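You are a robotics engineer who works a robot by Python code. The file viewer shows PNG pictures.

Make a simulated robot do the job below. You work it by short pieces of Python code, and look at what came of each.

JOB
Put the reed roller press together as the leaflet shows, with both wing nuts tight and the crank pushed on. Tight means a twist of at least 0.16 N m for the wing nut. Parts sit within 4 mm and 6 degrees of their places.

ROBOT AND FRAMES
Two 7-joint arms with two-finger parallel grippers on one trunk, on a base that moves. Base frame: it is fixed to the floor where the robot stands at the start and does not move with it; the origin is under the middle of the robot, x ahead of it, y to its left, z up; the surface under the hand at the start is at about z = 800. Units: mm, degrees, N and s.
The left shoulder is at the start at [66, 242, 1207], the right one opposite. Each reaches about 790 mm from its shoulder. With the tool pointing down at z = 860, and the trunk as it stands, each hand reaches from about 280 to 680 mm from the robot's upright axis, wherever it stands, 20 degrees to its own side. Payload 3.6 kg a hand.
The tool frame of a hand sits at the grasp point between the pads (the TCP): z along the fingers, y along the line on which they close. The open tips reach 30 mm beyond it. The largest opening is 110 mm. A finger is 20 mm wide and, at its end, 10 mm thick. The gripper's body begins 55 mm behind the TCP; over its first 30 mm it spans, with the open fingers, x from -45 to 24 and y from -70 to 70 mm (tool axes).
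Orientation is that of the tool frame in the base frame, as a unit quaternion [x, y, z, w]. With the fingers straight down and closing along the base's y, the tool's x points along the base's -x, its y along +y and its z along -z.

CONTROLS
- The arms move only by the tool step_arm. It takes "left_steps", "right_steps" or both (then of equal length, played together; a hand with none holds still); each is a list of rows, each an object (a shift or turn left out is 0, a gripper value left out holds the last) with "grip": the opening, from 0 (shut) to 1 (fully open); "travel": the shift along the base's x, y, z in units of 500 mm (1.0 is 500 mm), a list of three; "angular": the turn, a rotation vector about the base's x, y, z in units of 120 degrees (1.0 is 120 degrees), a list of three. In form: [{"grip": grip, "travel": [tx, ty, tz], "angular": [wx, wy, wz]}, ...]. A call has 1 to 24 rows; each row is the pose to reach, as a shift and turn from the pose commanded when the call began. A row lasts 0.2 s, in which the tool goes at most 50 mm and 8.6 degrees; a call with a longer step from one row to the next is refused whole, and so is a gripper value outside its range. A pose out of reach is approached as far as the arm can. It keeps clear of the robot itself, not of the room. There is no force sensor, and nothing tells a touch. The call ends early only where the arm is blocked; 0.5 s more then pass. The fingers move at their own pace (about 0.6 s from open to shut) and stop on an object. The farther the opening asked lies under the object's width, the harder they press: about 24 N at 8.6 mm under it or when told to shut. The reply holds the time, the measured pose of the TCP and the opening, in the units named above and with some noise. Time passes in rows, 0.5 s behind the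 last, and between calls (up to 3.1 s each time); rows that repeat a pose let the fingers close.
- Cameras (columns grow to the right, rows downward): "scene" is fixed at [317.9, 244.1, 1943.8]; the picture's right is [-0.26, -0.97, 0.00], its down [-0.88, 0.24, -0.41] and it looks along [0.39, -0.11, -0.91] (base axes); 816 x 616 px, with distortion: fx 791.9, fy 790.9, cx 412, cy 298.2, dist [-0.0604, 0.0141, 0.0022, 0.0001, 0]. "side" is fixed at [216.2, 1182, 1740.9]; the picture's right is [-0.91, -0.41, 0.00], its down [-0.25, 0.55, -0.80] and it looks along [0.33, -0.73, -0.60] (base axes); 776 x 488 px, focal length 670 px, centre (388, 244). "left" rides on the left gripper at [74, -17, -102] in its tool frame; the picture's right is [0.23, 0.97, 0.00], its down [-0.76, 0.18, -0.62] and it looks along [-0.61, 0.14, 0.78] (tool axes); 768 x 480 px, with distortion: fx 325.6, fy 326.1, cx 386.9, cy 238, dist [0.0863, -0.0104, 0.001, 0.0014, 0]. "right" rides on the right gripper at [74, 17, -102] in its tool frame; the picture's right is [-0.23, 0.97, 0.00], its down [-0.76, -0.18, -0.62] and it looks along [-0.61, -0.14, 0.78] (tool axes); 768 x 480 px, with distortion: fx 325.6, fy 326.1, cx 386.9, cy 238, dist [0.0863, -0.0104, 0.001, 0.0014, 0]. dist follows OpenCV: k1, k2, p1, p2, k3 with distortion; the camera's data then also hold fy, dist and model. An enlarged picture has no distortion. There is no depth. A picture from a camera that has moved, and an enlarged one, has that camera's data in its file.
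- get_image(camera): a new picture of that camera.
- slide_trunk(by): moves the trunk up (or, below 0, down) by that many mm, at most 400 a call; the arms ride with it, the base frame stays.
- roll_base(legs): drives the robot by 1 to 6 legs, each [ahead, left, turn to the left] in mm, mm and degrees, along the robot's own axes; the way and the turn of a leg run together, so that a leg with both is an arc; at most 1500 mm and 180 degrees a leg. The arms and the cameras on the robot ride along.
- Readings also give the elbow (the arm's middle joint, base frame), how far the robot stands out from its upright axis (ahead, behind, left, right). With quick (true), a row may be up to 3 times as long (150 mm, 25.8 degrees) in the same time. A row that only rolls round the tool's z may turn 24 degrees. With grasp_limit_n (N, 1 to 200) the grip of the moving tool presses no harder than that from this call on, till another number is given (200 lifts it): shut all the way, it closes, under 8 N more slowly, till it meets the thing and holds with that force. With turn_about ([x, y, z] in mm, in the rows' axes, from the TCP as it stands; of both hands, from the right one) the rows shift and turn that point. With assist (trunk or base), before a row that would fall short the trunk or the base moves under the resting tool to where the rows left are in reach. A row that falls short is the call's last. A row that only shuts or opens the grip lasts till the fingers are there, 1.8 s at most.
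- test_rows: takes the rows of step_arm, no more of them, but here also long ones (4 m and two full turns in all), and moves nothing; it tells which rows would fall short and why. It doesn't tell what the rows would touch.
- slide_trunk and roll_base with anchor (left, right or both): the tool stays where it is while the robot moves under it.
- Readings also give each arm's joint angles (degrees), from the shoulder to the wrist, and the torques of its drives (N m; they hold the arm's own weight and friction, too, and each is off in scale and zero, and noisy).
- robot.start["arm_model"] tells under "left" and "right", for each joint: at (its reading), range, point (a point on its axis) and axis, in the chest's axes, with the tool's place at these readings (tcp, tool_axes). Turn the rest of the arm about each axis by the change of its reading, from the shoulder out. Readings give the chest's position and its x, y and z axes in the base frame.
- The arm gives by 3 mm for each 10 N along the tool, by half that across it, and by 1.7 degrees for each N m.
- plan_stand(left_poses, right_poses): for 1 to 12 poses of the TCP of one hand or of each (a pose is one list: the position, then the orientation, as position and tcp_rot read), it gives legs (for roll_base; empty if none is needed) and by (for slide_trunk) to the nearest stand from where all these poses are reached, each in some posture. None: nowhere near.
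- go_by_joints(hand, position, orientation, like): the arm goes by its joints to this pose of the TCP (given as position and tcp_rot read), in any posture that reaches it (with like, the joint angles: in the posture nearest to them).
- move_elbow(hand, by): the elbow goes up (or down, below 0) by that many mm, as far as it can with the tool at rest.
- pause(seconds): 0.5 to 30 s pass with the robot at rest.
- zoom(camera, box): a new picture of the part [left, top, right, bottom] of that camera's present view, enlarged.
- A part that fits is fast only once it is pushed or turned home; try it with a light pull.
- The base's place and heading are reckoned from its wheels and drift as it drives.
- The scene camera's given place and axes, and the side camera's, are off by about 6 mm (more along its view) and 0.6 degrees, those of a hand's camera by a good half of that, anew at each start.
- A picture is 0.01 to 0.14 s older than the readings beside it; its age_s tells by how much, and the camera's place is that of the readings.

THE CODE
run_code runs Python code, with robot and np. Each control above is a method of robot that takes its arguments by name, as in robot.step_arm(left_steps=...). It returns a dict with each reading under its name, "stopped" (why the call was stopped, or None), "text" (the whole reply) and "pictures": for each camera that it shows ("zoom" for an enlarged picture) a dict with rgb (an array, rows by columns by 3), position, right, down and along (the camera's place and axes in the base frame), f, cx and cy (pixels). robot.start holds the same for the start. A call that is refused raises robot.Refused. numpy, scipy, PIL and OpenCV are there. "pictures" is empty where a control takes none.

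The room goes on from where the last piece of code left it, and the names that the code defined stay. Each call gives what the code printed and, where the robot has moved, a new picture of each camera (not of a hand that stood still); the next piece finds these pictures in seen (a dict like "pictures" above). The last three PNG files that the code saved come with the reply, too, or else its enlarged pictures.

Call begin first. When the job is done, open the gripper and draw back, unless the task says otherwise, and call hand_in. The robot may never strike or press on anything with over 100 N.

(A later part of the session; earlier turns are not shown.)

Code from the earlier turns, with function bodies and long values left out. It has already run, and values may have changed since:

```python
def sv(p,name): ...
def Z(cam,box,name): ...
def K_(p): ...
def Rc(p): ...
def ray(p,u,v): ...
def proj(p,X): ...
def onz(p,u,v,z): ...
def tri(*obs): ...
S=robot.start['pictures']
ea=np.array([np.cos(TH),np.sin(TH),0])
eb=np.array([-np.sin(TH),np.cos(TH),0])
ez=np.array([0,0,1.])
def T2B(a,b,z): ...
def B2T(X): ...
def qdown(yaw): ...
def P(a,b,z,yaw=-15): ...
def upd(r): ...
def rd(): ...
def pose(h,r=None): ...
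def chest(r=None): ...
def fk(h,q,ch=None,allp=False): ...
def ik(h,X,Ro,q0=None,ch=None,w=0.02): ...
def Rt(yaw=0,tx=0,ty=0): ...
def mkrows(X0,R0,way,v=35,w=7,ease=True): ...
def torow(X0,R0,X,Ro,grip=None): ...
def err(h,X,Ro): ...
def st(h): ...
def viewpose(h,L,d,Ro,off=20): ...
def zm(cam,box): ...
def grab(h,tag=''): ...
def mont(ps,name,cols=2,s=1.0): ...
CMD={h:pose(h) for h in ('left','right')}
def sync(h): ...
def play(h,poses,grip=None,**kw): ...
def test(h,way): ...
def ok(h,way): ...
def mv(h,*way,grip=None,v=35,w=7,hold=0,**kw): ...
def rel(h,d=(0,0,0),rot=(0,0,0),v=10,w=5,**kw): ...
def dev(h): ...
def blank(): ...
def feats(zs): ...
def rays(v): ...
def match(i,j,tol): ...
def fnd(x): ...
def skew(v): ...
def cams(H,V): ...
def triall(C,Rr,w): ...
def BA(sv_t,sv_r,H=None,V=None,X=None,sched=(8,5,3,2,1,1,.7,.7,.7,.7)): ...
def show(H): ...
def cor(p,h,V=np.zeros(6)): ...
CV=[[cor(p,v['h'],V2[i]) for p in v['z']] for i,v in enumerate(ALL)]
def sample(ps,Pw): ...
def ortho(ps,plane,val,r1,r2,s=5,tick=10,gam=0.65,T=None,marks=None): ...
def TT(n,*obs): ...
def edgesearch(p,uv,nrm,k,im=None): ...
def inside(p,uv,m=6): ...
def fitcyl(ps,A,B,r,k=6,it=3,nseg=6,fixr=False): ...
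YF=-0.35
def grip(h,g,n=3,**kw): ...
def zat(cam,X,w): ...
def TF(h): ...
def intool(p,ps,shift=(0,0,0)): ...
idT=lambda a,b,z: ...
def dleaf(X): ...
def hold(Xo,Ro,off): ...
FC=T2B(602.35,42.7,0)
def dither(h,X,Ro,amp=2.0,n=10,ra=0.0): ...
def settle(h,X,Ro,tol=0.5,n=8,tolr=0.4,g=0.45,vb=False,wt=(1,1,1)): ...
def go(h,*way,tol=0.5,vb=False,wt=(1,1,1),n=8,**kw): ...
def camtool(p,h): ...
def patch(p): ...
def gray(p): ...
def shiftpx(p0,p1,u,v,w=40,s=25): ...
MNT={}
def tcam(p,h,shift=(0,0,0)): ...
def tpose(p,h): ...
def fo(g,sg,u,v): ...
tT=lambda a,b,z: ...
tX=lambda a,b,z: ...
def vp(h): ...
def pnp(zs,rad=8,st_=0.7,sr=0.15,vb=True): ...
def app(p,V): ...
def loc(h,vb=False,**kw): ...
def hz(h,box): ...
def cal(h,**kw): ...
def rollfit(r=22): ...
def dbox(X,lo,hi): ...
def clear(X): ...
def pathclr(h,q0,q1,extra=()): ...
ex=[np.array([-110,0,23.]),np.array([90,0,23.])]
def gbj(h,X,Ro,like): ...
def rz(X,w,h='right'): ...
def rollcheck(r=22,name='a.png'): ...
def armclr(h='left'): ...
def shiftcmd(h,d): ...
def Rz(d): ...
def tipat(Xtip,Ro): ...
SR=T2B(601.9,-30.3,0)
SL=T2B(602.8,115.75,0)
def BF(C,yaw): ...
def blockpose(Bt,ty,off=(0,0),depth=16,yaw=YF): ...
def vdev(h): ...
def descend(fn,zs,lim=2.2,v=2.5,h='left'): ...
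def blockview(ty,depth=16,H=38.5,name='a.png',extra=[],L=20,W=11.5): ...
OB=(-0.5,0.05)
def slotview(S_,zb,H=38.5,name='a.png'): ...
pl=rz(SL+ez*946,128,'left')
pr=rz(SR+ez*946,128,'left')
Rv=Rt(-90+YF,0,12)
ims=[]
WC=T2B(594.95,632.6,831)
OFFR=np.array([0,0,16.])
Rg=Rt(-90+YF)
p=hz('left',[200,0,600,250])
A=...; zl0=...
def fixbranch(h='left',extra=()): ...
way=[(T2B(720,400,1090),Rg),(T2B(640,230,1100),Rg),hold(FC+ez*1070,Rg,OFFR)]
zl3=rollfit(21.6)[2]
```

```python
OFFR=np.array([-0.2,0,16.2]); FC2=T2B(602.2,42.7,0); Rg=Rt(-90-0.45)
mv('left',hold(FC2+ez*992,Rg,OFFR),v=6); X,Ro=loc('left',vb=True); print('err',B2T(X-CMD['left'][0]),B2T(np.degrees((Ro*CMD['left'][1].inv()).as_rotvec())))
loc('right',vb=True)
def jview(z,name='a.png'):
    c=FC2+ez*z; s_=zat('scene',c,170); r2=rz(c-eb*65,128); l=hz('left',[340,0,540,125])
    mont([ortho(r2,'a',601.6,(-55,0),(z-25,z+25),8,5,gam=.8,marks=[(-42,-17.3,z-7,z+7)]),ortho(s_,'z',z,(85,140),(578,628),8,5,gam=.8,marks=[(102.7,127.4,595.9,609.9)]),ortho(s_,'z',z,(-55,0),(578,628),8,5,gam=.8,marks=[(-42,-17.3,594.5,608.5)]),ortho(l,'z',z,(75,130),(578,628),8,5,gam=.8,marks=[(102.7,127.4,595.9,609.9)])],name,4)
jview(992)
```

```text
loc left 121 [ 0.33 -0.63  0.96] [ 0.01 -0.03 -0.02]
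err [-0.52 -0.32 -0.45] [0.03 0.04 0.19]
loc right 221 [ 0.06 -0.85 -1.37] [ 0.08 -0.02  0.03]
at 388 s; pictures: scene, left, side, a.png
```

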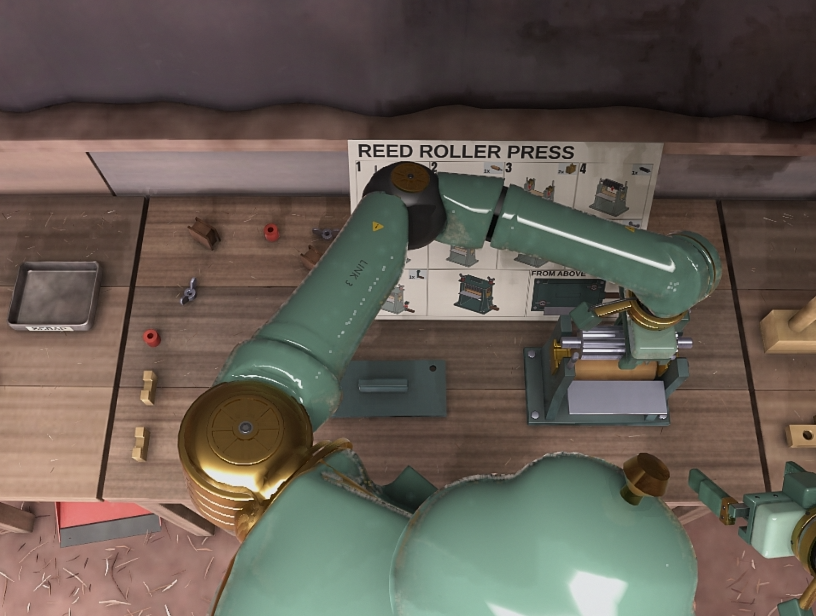

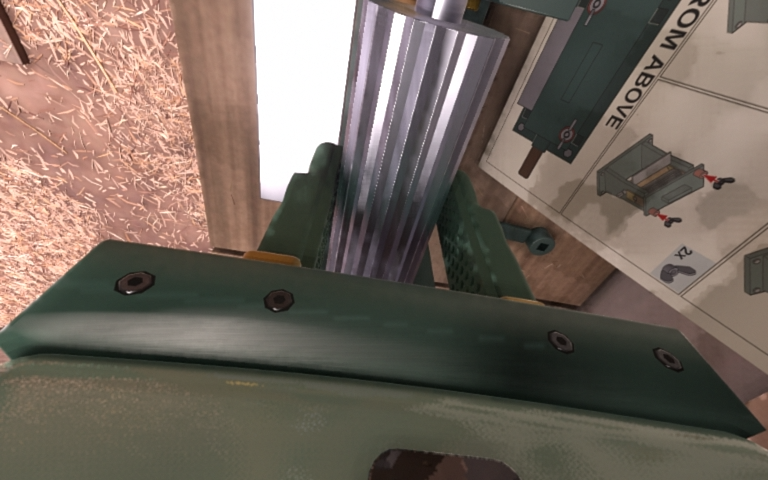

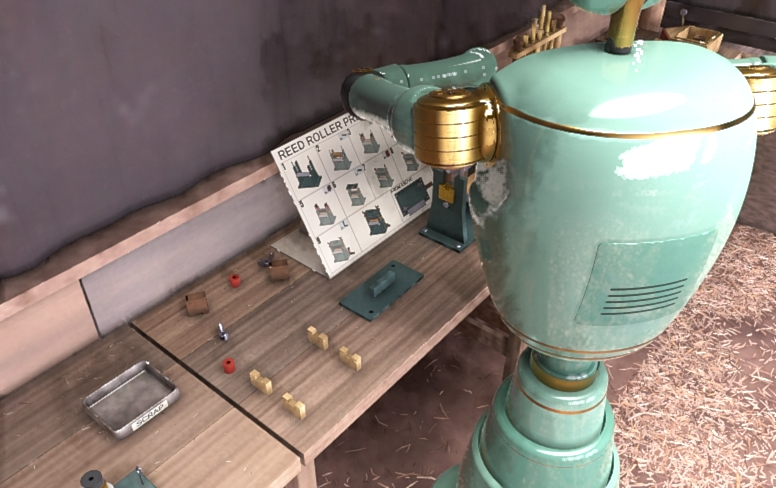

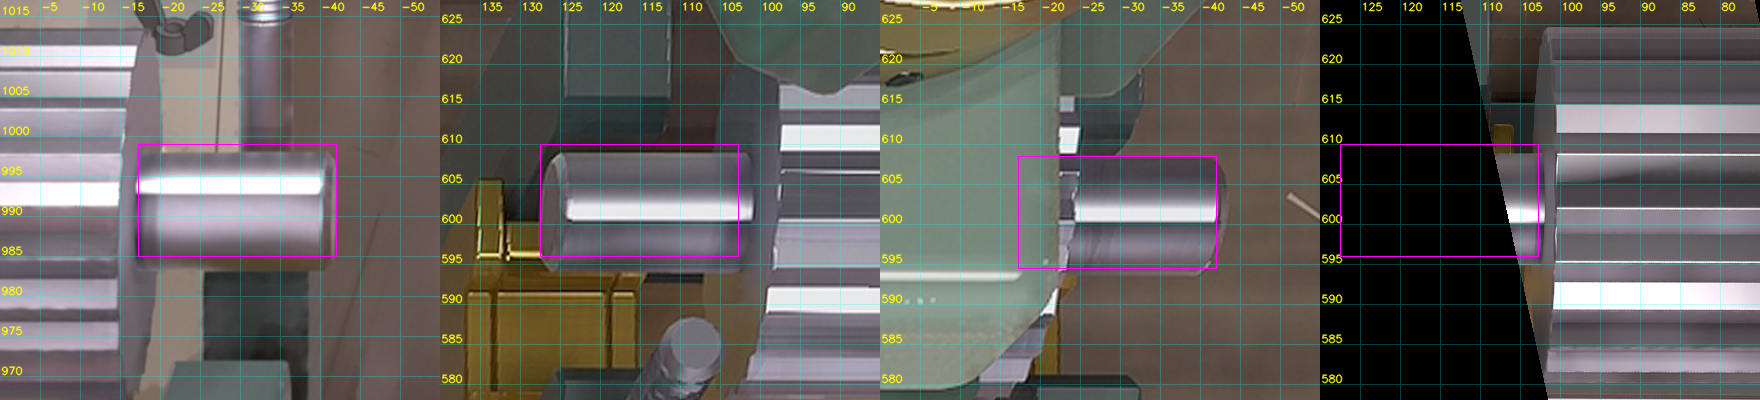

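```python
CMD['left']=(CMD['left'][0]+T2B(-0.4,-0.3,-0.7),Rz(0.25)*CMD['left'][1])
fn=lambda z: hold(FC2+ez*z,Rg,OFFR)
okk=descend(fn,[975,968,963],v=4); X,Ro=loc('left',vb=True); print('err',B2T(X-CMD['left'][0]))
if okk: okk=descend(fn,[957,952,948,945.5,943.5],v=2.5)
X,Ro=loc('left',vb=True); print('roller',B2T(X+Ro.apply(OFFR))); jview(946.5)
```

```text
975 [-1.63 -0.36  0.59] [-0.42 -1.85  1.7 ] [20.49, -0.58, 7.83, 0.83, 0.17, -0.03, -0.2]
968 [0.3  0.4  0.28] [-0.31  0.46  0.4 ] [20.12, -1.43, 7.9, 0.5, 0.2, -0.04, -0.26]
963 [ 0.01 -2.27  0.04] [-0.35 -1.73  0.6 ] [19.86, -1.45, 7.53, 1.04, 0.11, 0.06, -0.18]
loc left 75 [ 0.21 -0.76 -1.17] [ 0.08 -0.08  0.06]
err [-0.25 -0.83  0.37]
957 [-0.25  0.34  1.1 ] [ 0.55 -2.    1.3 ] [19.52, -1.45, 7.45, 0.88, 0.13, 0.07, -0.21]
952 [0.76 0.04 0.74] [ 1.1  -1.34  0.8 ] [19.83, -0.53, 7.4, 1.18, 0.22, -0.02, -0.23]
948 [-0.64 -0.92  0.69] [-0.86 -1.76  2.  ] [19.43, -0.66, 7.68, 0.73, 0.15, 0.06, -0.23]
945.5 [-0.86 -0.24  0.4 ] [-1.2  -0.09  1.4 ] [19.22, -1.5, 6.26, 0.93, 0.32, -0.07, -0.19]
OFF [-1.45  0.05  3.4 ] [-0.07 -0.09 -0.33]
943.5 [-1.13 -0.12  2.38] [-1.45  0.05  3.4 ] [15.91, -0.86, 5.27, 1.27, 0.33, 0.22, -0.28]
HELD UP
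loc left 62 [ 0.52  1.36 -0.98] [-0.07 -0.01  0.02]
roller [601.69  42.13 947.58]
at 396 s; pictures: scene, left, side, a.png
```

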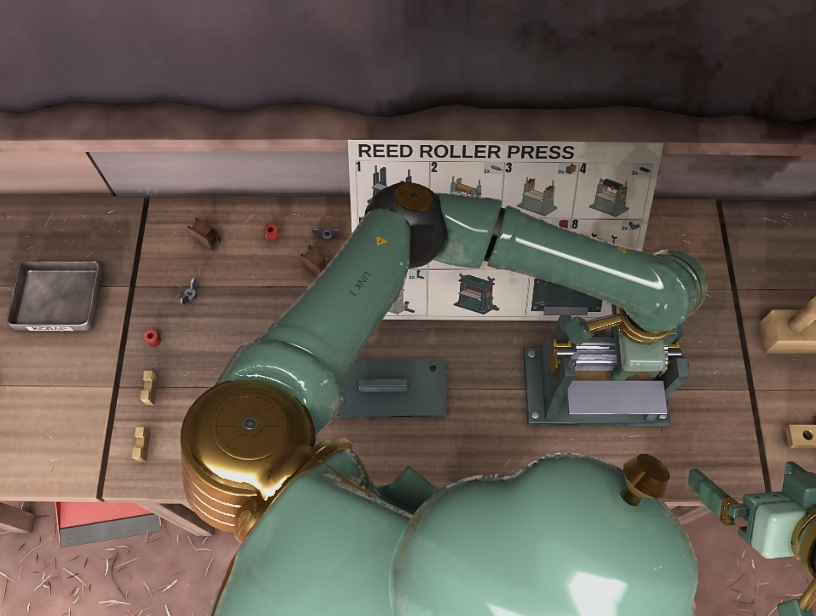

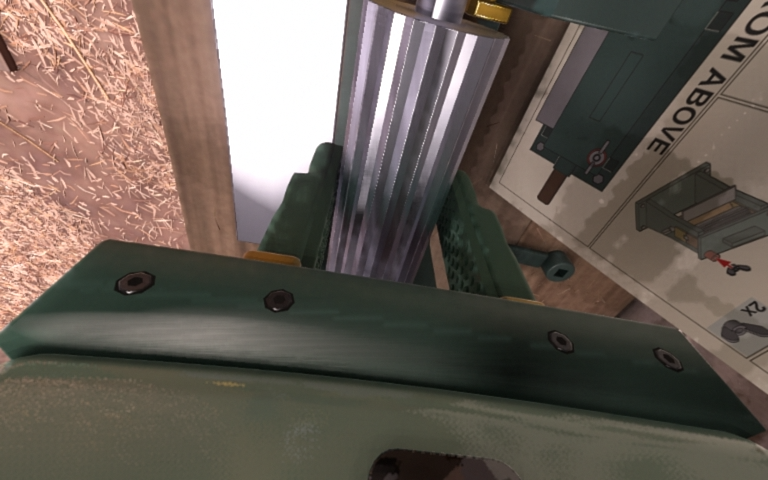

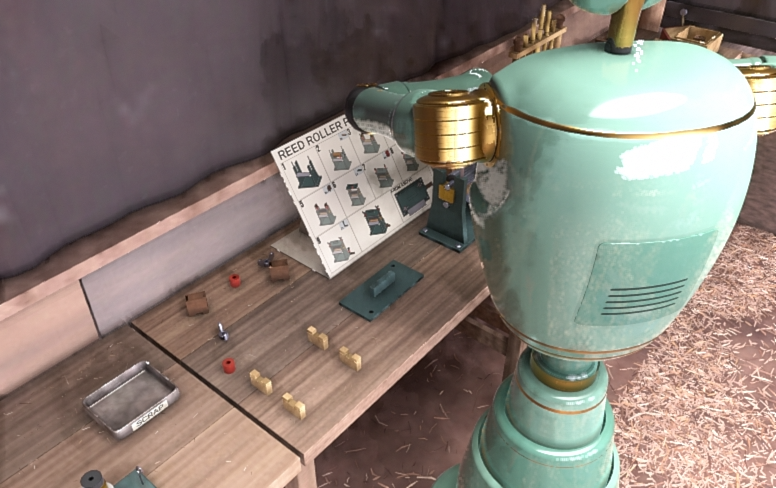

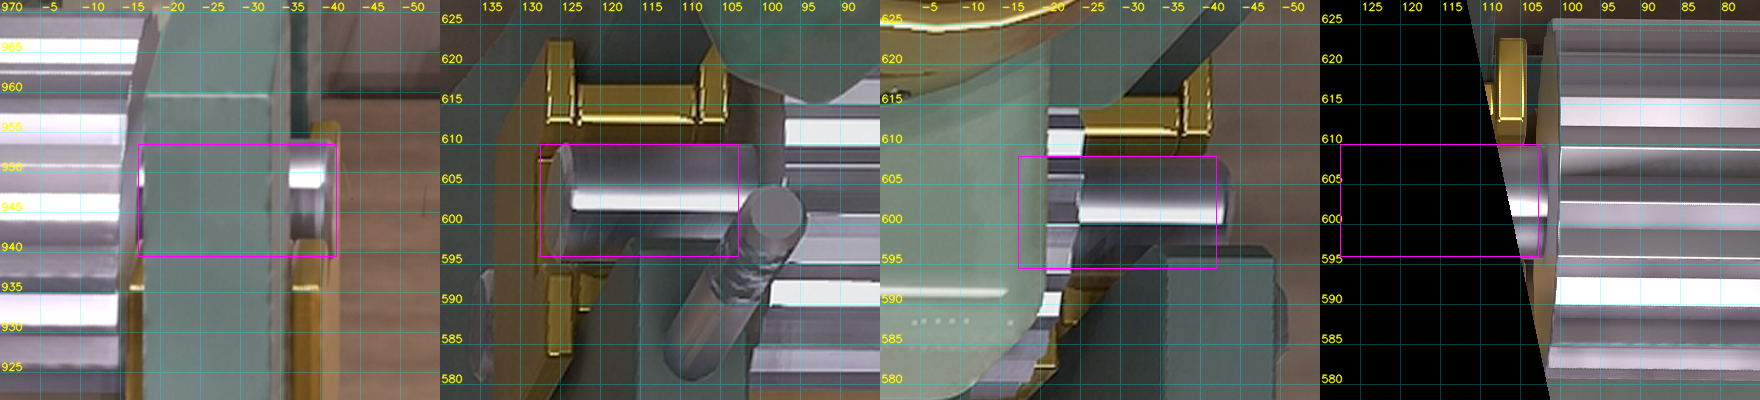

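```python
mv('left',fn(945.5),v=3); grip('left',58,3); mv('left',fn(1065),v=15)
mv('left',(T2B(640,230,1100),Rt(-70)),(T2B(720,420,1080),Rt(-50)),(T2B(780,560,960),Rt(-30)),v=30); st('left'); cal('left')
mont([zat('scene',FC+ez*950,170),zat('side',T2B(830,560,820),150)],'a.png',2)
mont([ortho([CV[30][1]],'z',834,(440,505),(770,835),7,5,gam=.7),ortho(CV[32],'z',834,(440,505),(770,835),7,5,gam=.7),ortho(CV[29],'z',834,(440,505),(770,835),7,5,gam=.7),
      ortho(CV[31],'z',834,(620,685),(825,890),7,5,gam=.7),ortho(CV[32],'z',834,(620,685),(825,890),7,5,gam=.7),ortho(CV[28],'z',834,(620,685),(825,890),7,5,gam=.7)],'b.png',3)
```

```text
left abz [777.9  559.09 960.9 ] w 58.2 q [77.5, 99.3, -101.4, 101.5, 107.6, -73.3, 32.1] tq [4.24, 3.86, 5.3, -1.35, 0.08, 0.02, -0.18] elb [ 571.  708. 1288.]
cal 102 [-2.02 -1.75  0.78] [-0.11  0.23 -0.38]
at 407 s; pictures: scene, left, side, a.png, b.png
```

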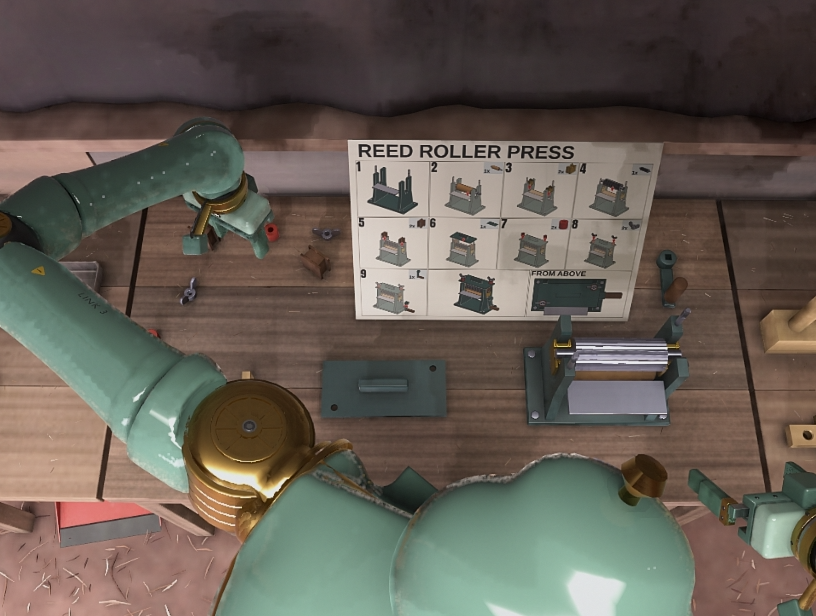

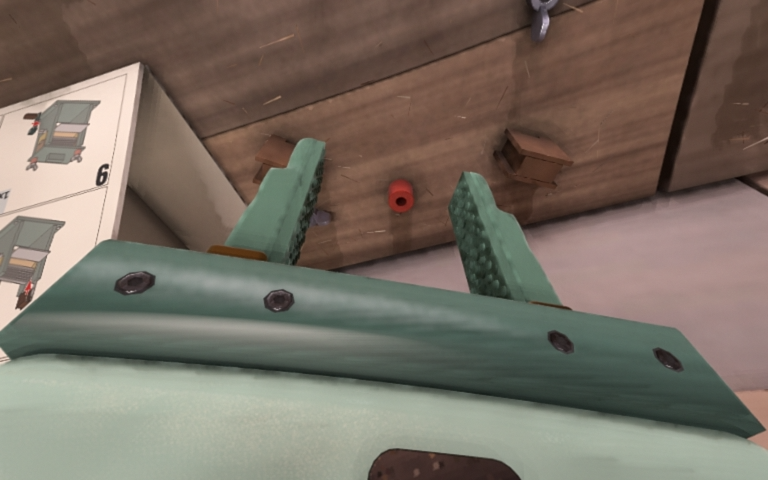

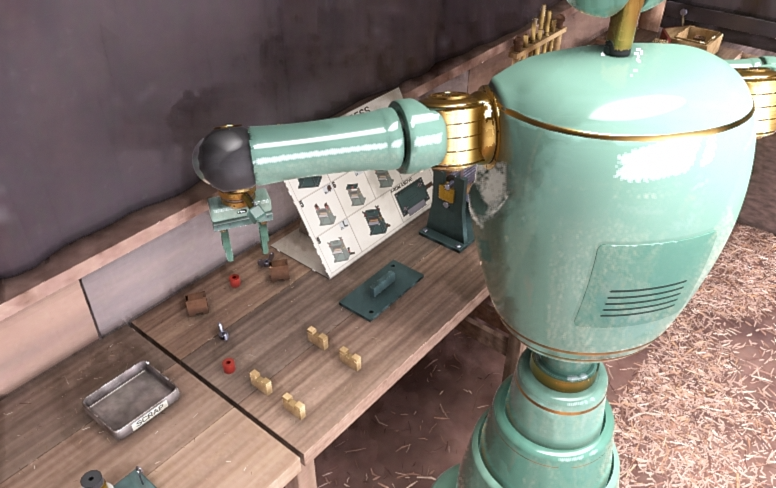

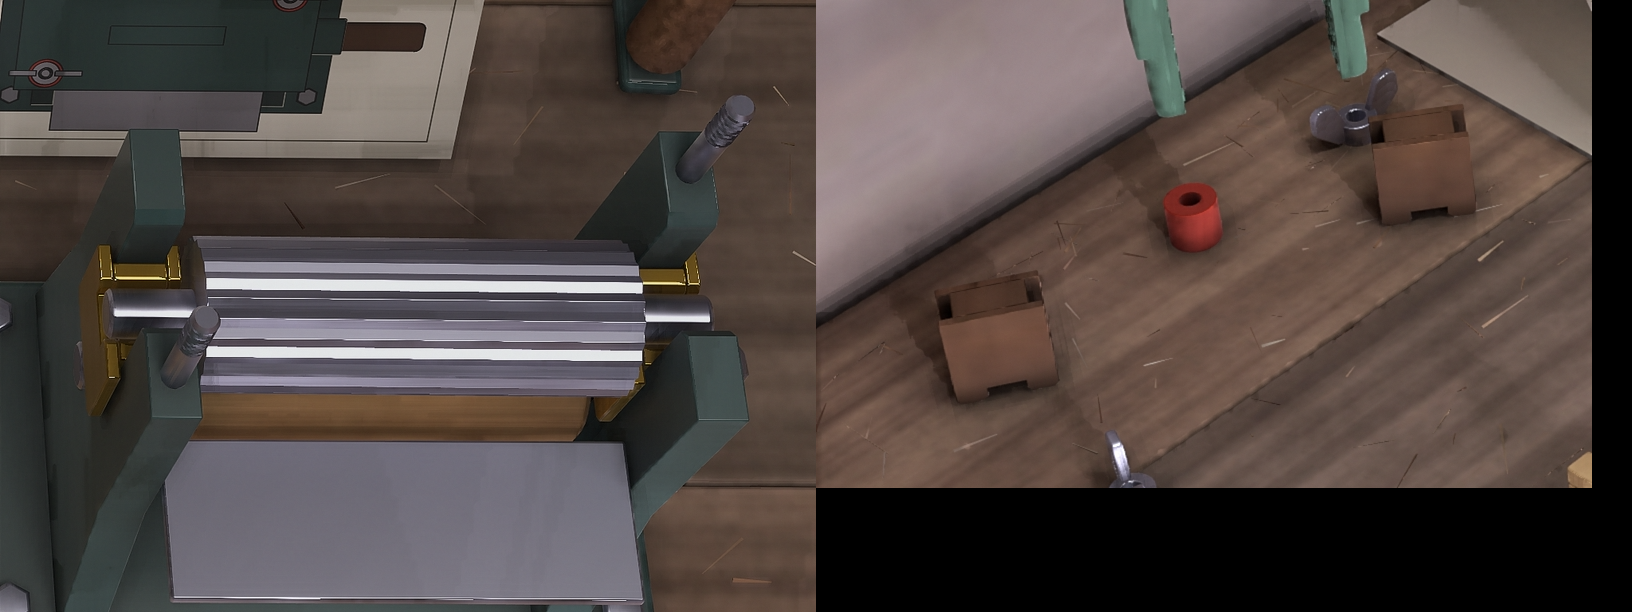

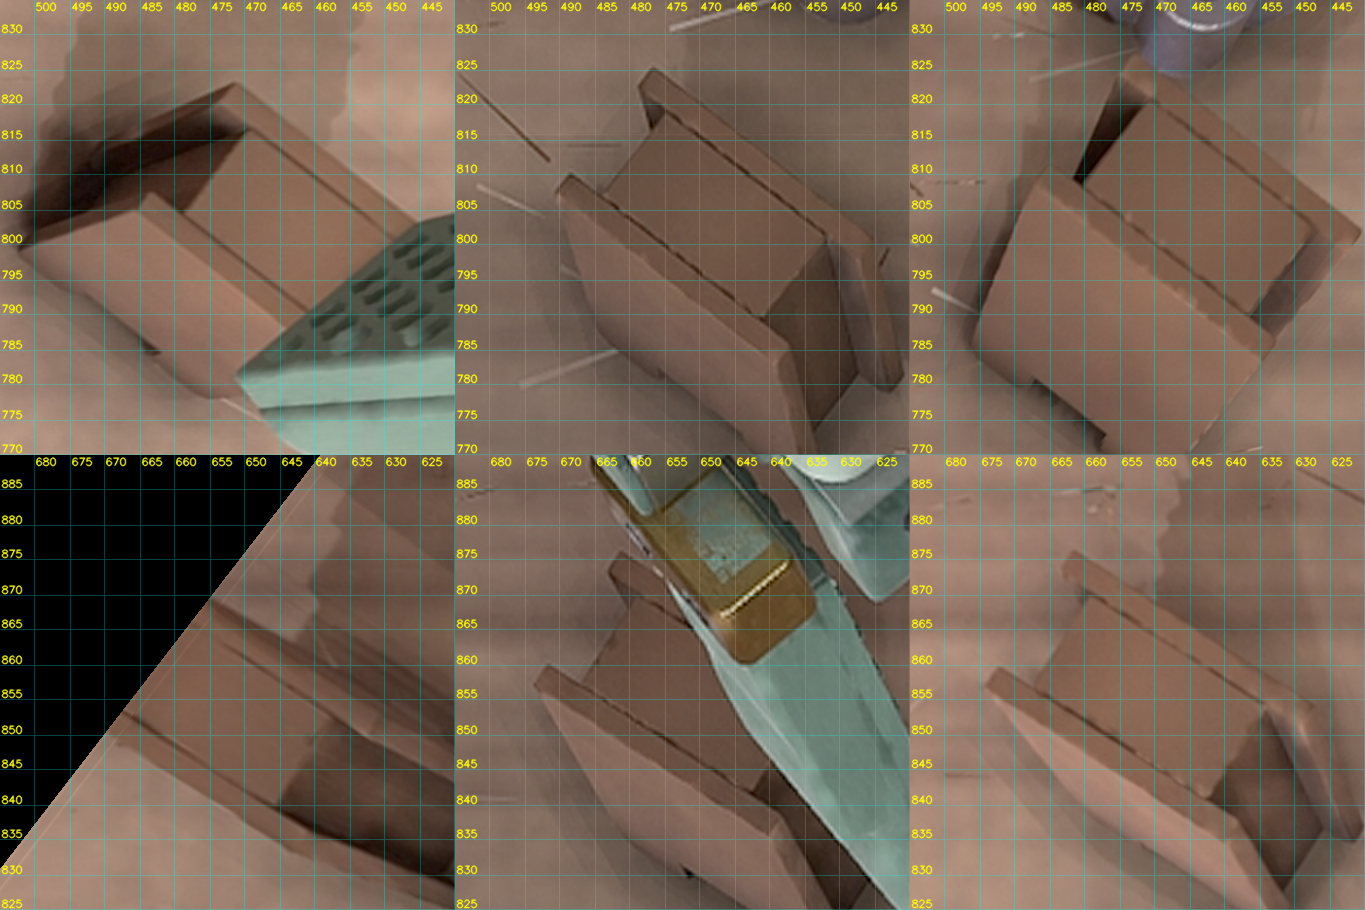

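```python
def tro(n,z,*obs):
    A=np.zeros((3,3));b_=np.zeros(3);rs=[]
    for p,a,b in obs:
        o=p['position']; w=T2B(a,b,z)-o; w/=np.linalg.norm(w); M_=np.eye(3)-np.outer(w,w); A+=M_; b_+=M_@o; rs.append((o,M_))
    X=np.linalg.solve(A,b_); print(n,B2T(X),[round(float(np.linalg.norm(M_@(X-o))),1) for o,M_ in rs]); return B2T(X)
tro('b2 BL',834,(CV[30][1],823,471.4),(CV[32][0],825.2,476.6),(CV[29][1],827,473))
tro('b2 FL inner',834,(CV[30][1],807.3,483.3),(CV[32][0],810,488.5),(CV[29][1],811,485.3))
tro('b1 FL',834,(CV[32][0],857.5,673.5),(CV[28][1],857,673.8))
mont([ortho([CV[30][1]],'z',840,(440,505),(770,835),7,5,gam=.7),ortho(CV[32],'z',840,(440,505),(770,835),7,5,gam=.7),ortho(CV[29],'z',840,(440,505),(770,835),7,5,gam=.7),
      ortho(CV[31],'z',840,(620,685),(825,890),7,5,gam=.7),ortho(CV[30],'z',840,(620,685),(825,890),7,5,gam=.7),ortho(CV[28],'z',840,(620,685),(825,890),7,5,gam=.7)],'b.png',3)
```

```text
b2 BL [821.21 475.54 841.52] [0.0, 0.0, 0.0]
b2 FL inner [805.93 487.29 841.69] [0.2, 0.1, 0.2]
b1 FL [854.55 671.78 839.08] [0.1, 0.1]
at 407 s; pictures: b.png
```

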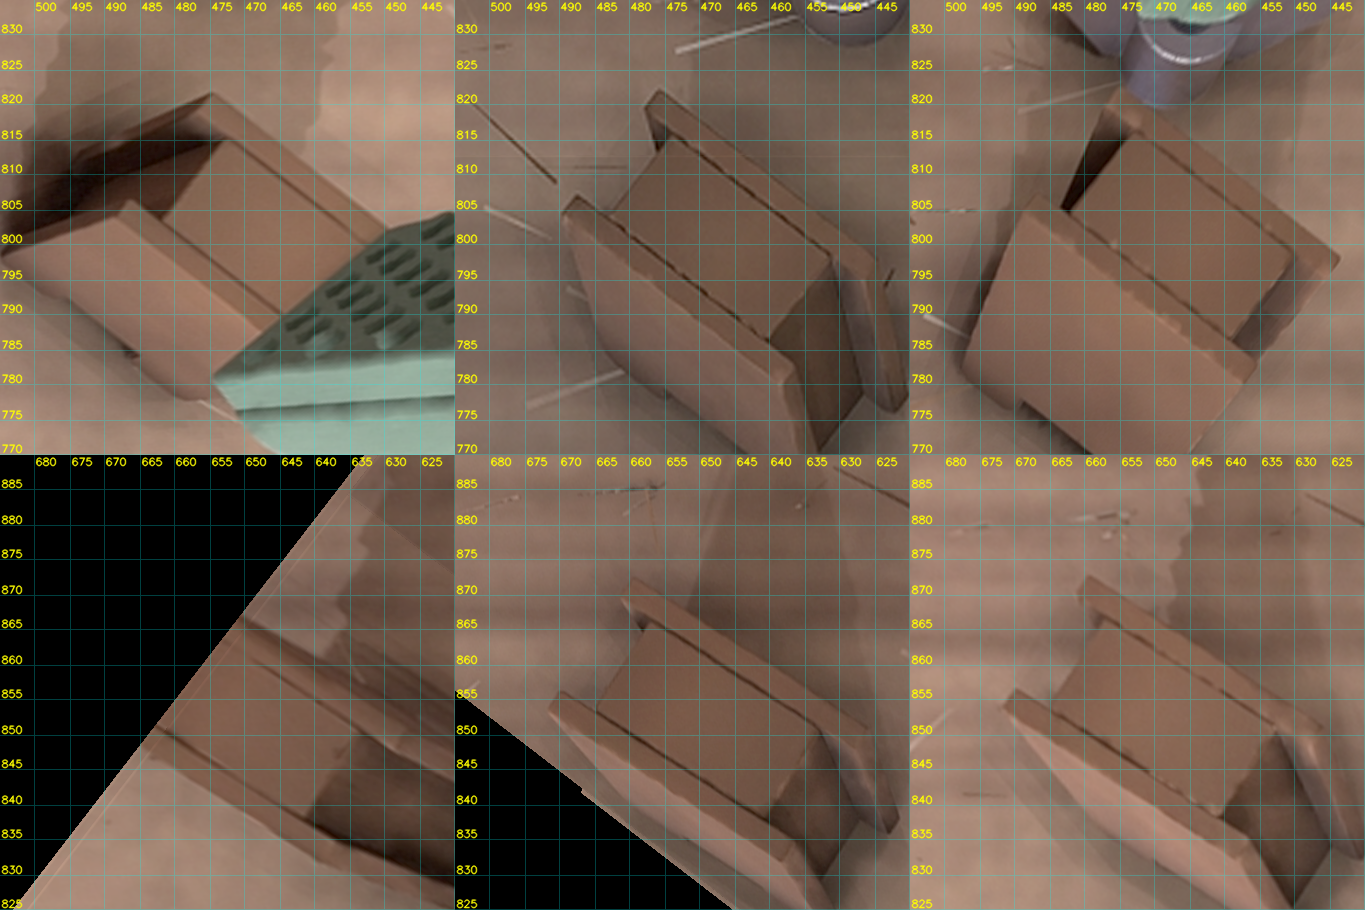

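```python
sc0=cor(S['scene'],'scene'); sd0=cor(S['side'],'side')
print('leaf BL',B2T(onz(sc0,357,319.5,800)),'top L',B2T(tri((sc0,348.5,140.5),(sd0,271.5,150.5))[0]),'BR',B2T(onz(sc0,628.5,320.5,800)),'top R',B2T(tri((sc0,663.5,143.5),(sd0,400.5,88.5))[0]),'back',B2T(onz(sc0,300,197,800)))
Bt=T2B(800.05,466.8,841.5); Rg=Rt(-127.8,0,-20)
way=[(T2B(790,540,950),Rt(-100,0,-10)),tipat(Bt+ez*25,Rg)]
print(test('left',way+[tipat(Bt-ez*13,Rg)]))
grip('left',42,1); mv('left',*way,v=20); cal('left'); st('left'); print(armclr())
p=rz(Bt,200,'left')
mont([zat('scene',Bt+ez*100,280),ortho(p,'z',0,(-28,28),(-22,22),10,5,gam=.7,T=BF(Bt,-37.8),marks=[(-20,20,-11.5,11.5)])],'a.png',2)
```

```text
leaf BL [712.1  401.07 800.  ] top L [ 858.18  400.01 1068.05] BR [710.29 -20.66 800.  ] top R [ 854.24  -19.29 1063.75] back [933.04 502.36 800.  ]
every row is in reach
OFF [2.27 2.03 0.91] [-0.28 -0.12  0.05]
cal 6 [1.4  1.76 0.6 ] [-0.26 -0.24  0.1 ]
left abz [808.61 476.94 895.6 ] w 42.3 q [77.1, 78.0, -113.5, 74.9, 140.3, -63.5, -91.8] tq [8.81, 4.45, 4.12, -1.76, 0.31, 0.1, -0.22] elb [ 645.  633. 1254.]
[366, 284, 124, 108]
at 412 s; pictures: scene, left, side, a.png
```

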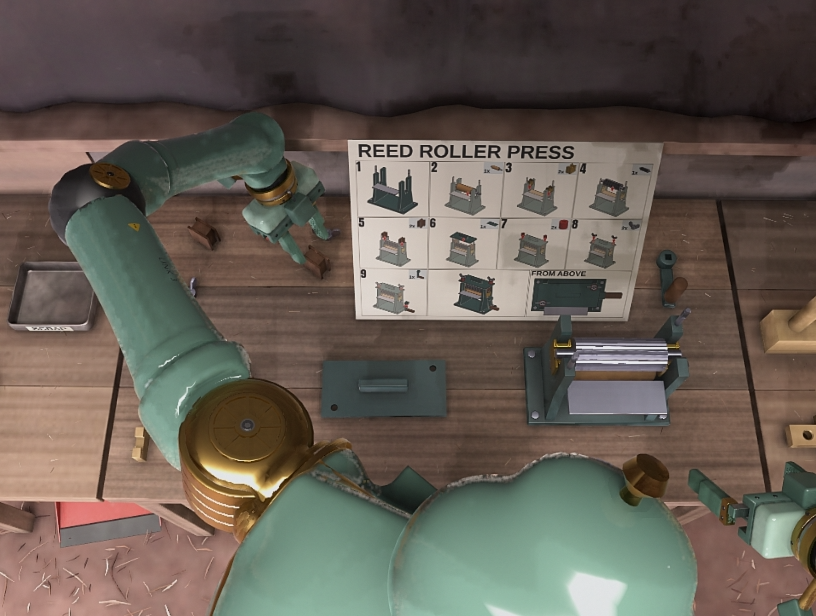

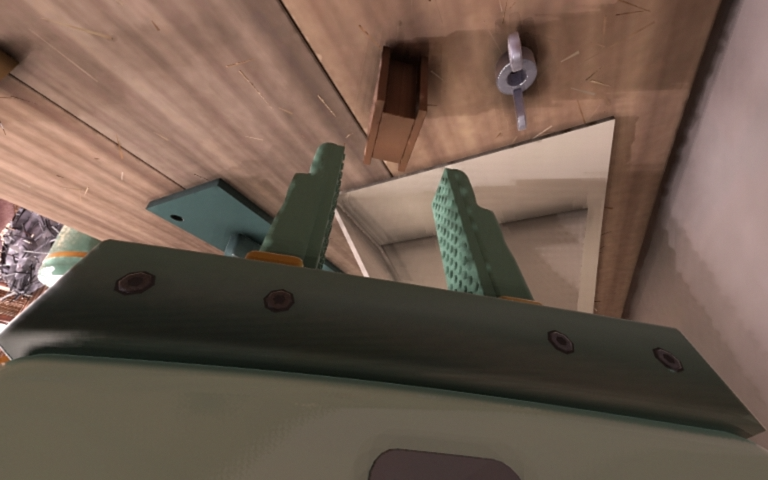

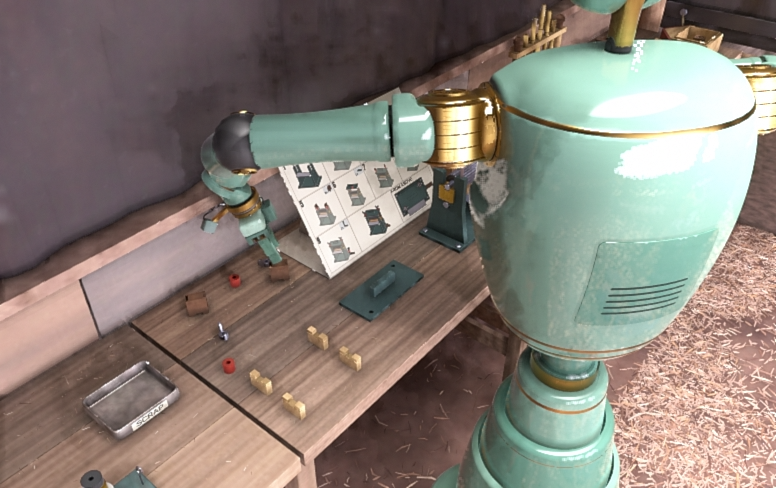

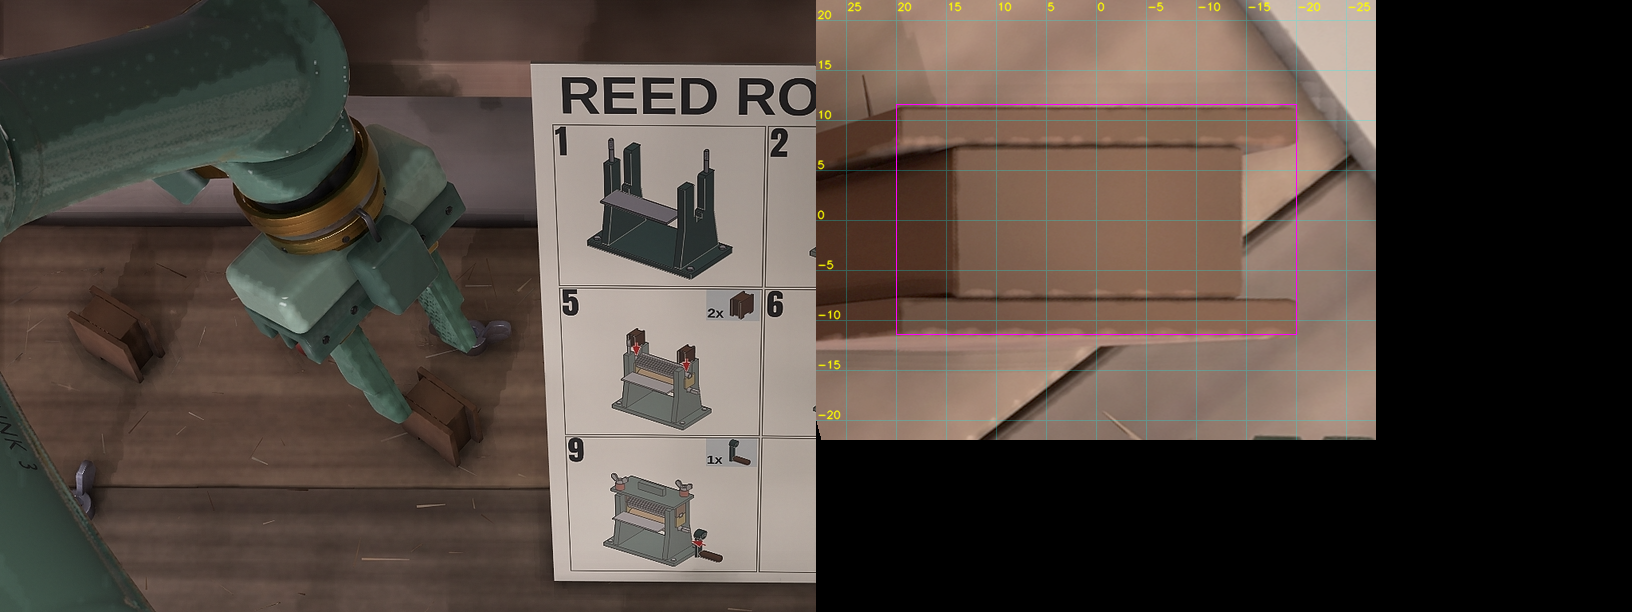

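```python
mv('left',tipat(Bt-ez*13,Rg),v=8); print(vdev('left'))
grip('left',0,4); st('left')
if 18<rd()['left_gripper_width']<26: rel('left',(0,0,8),v=3); rel('left',(-20,40,60),v=15)
blockview(-20,13,41.5)
```

```text
[ 0.19 -1.35 -0.28]
left abz [806.25 472.99 857.  ] w 22.0 q [70.2, 72.8, -112.7, 68.5, 144.1, -59.4, -97.6] tq [9.42, 5.98, 3.78, -2.29, 0.33, -0.05, -0.19] elb [ 653.  611. 1231.]
OFF [ 1.45 -2.76 -0.19] [-0.04  0.17  0.09]
at 418 s; pictures: scene, left, side, a.png
```

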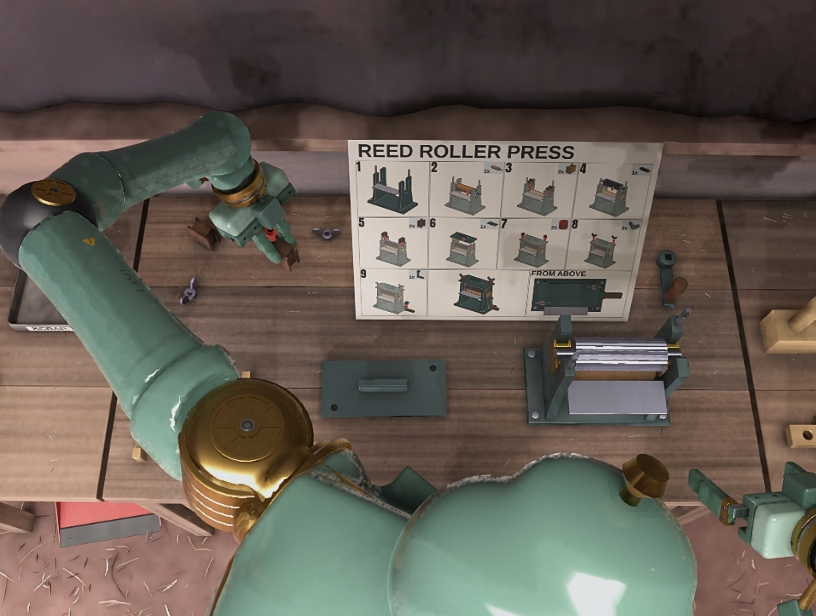

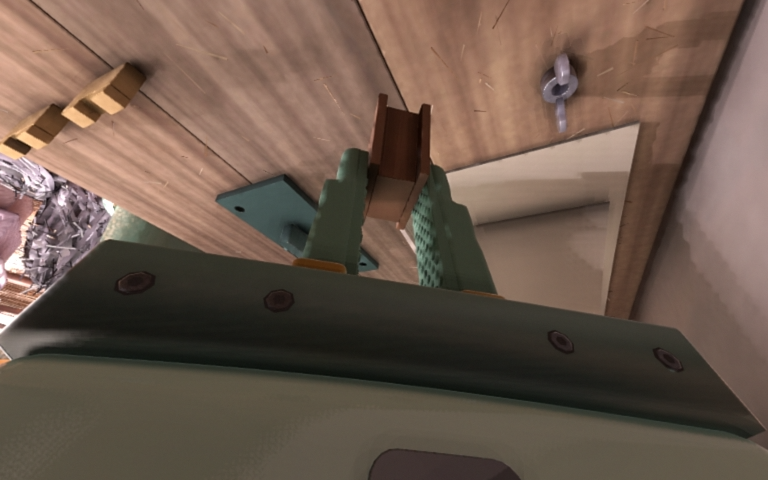

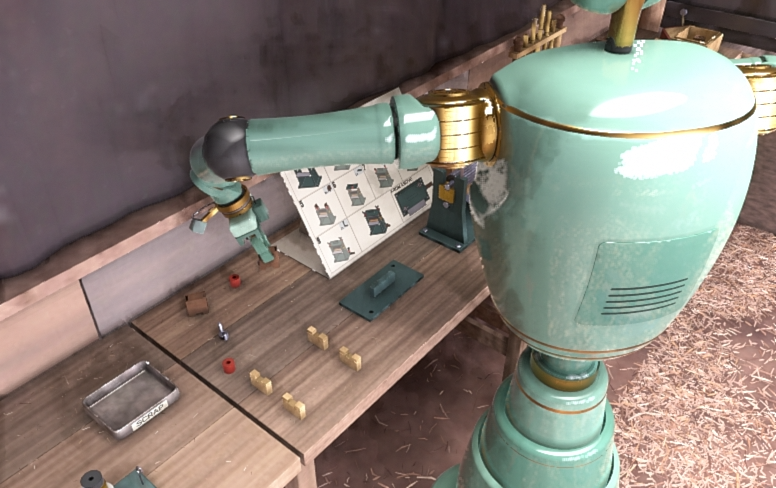

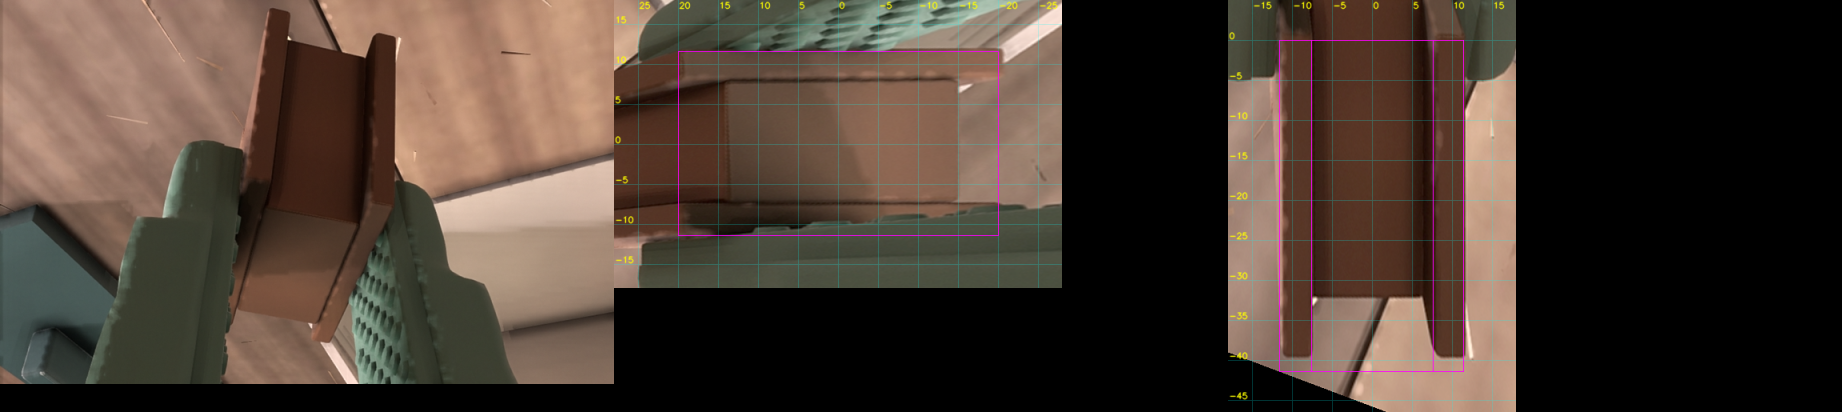

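```python
OB=(-0.4,0.15)
mv('left',(T2B(740,560,1030),Rt(-100,0,-10)),v=25); st('left'); fixbranch()
way=[(T2B(715,400,1090),Rt(-70,0,-5)),(T2B(640,200,1120),Rt(-35,0,-15)),blockpose(SR+ez*1105,-20,OB,13)]
mv('left',*way,v=28); st('left')
mv('left',blockpose(SR+ez*1035,-20,OB,13),v=10); cal('left'); loc('right')
mv('left',blockpose(SR+ez*1026,-20,OB,13),v=4); X,Ro=loc('left',vb=True); print('err',B2T(X-CMD['left'][0]),B2T(np.degrees((Ro*CMD['left'][1].inv()).as_rotvec())))
def slotview2(S_,zb,H=41.5,name='a.png',cam2='right'):
    l=rz(S_+ez*zb-ea*15,160,'left'); a_,b_,_=B2T(S_); r_=rz(S_+ez*zb,128) if cam2=='right' else zat('scene',S_+ez*zb,136)
    mk=[(b_-7,b_+7,zb-25,980),(b_-11.5,b_+11.5,zb,zb+H)]
    mont([np.hstack([l['rgb'][:450],ortho(l,'a',a_-20,(b_-20,b_+20),(zb-25,zb+25),9,5,gam=.7,marks=mk),ortho(r_,'a',a_-20,(b_-20,b_+20),(zb-25,zb+25),9,5,gam=.7,marks=mk)])],name,1)
slotview2(SR,984.5)
```

```text
left abz [ 740.69  559.26 1029.1 ] w 22.0 q [82.6, 112.0, -95.3, 111.0, 121.1, -81.6, -41.1] tq [1.68, 3.17, 5.51, -0.95, 0.25, 0.15, -0.3] elb [ 513.  738. 1298.]
left abz [ 592.15  -30.79 1120.  ] w 22.0 q [99.6, 2.8, -94.9, 78.8, 116.7, -116.4, 153.8] tq [17.52, 0.93, 5.61, -1.52, -0.16, -0.24, -0.26] elb [ 620.  244. 1312.]
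cal 146 [ 1.04 -1.21 -0.71] [-0.29 -0.18  0.22]
loc left 134 [-0.47 -0.29  1.06] [-0.02  0.03  0.13]
err [-1.61  0.11  0.1 ] [ 0.22 -0.12 -0.26]
at 432 s; pictures: scene, left, side, a.png
```

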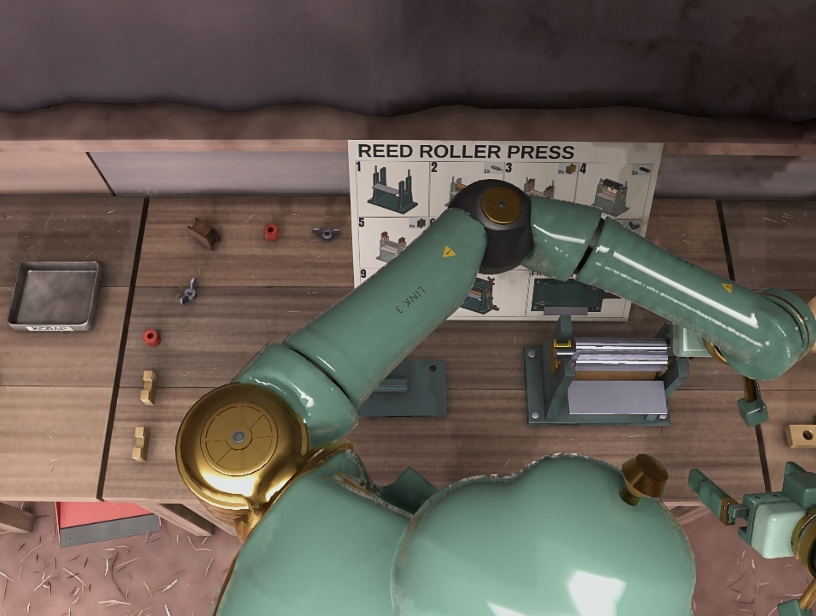

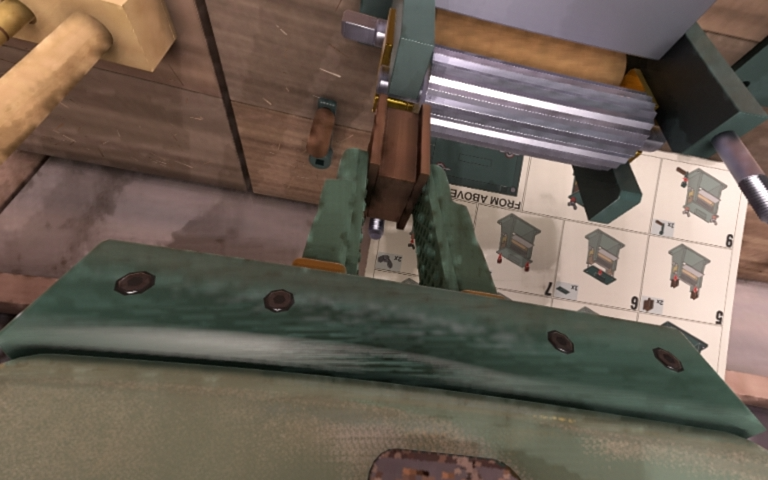

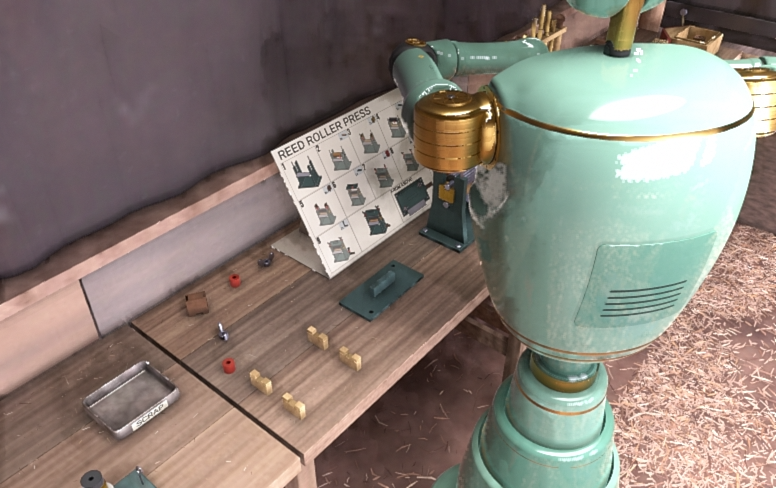

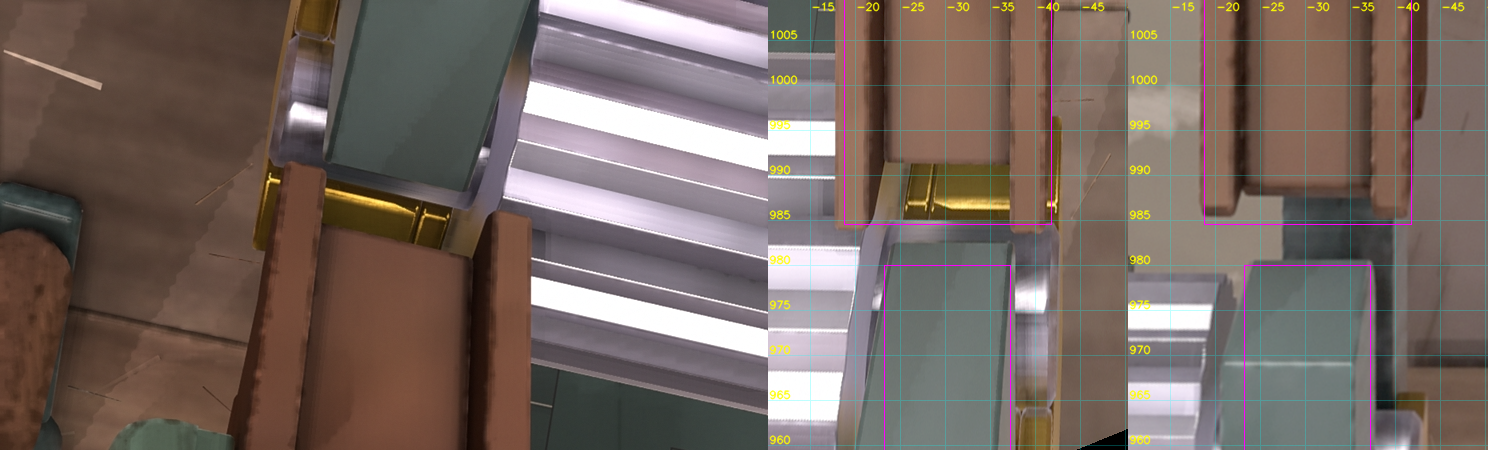

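```python
shiftcmd('left',(-1.3,0.45,0.3))
fn=lambda z: blockpose(SR+ez*z,-20,OB,13)
mv('left',fn(1023),v=3,hold=1); X,Ro=loc('left',vb=True); e=B2T(X-CMD['left'][0]); print('err',e)
slotview2(SR,981.5,name='b.png')
if abs(e[0])<1.0 and abs(e[1])<0.9:
    okk=descend(fn,[1019,1015,1010,1004,997])
    if okk: okk=descend(fn,[992,989,987,985,983])
    X,Ro=loc('left',vb=True); print('top',B2T(X+Ro.apply([0,0,30]))+[0,0,13])
    mont([rz(SR+ez*975,160),rz(SR+ez*975,200,'left')],'a.png',2)
```

```text
loc left 127 [-0.35  0.61  0.6 ] [-0.1  -0.02  0.03]
err [ 0.88 -0.51 -0.92]
1019 [-0.61  1.18  0.35] [-0.36 -0.33 -0.09] [17.57, -1.15, 5.4, -1.18, -0.19, -0.17, -0.19]
1015 [-0.07  0.53 -0.64] [ 0.48 -1.14  0.71] [17.91, -0.19, 5.59, -0.93, -0.19, -0.34, -0.2]
1010 [ 0.31 -0.48 -0.39] [ 0.77 -0.65 -0.99] [18.02, -0.26, 5.44, -0.46, -0.12, -0.19, -0.21]
1004 [ 1.43  0.01 -0.87] [0.37 0.07 0.71] [17.19, -1.1, 5.15, -0.99, -0.11, -0.29, -0.28]
997 [ 0.33  1.14 -0.75] [ 1.38  0.55 -0.59] [16.1, -1.81, 4.93, -0.06, 0.43, -0.04, -0.28]
992 [ 0.73  0.3  -1.13] [ 1.4  -0.69 -0.49] [17.59, -1.03, 5.29, -0.73, 0.12, -0.24, -0.22]
989 [ 0.26  0.44 -1.02] [ 0.33 -0.56 -0.99] [17.93, -0.39, 4.99, -0.23, -0.17, -0.26, -0.22]
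987 [0.47 0.09 0.64] [ 0.62 -0.9   0.61] [16.46, -1.08, 4.46, -0.57, -0.07, -0.02, -0.2]
985 [1.14 0.32 3.68] [ 0.26 -0.68  2.51] [12.87, -1.6, 3.34, -0.63, 0.53, 0.3, -0.24]
HELD UP
loc left 112 [-0.11 -0.63 -0.14] [ 0.06 -0.    0.03]
top [602.4  -30.44 988.2 ]
at 441 s; pictures: scene, left, side, b.png, a.png
```

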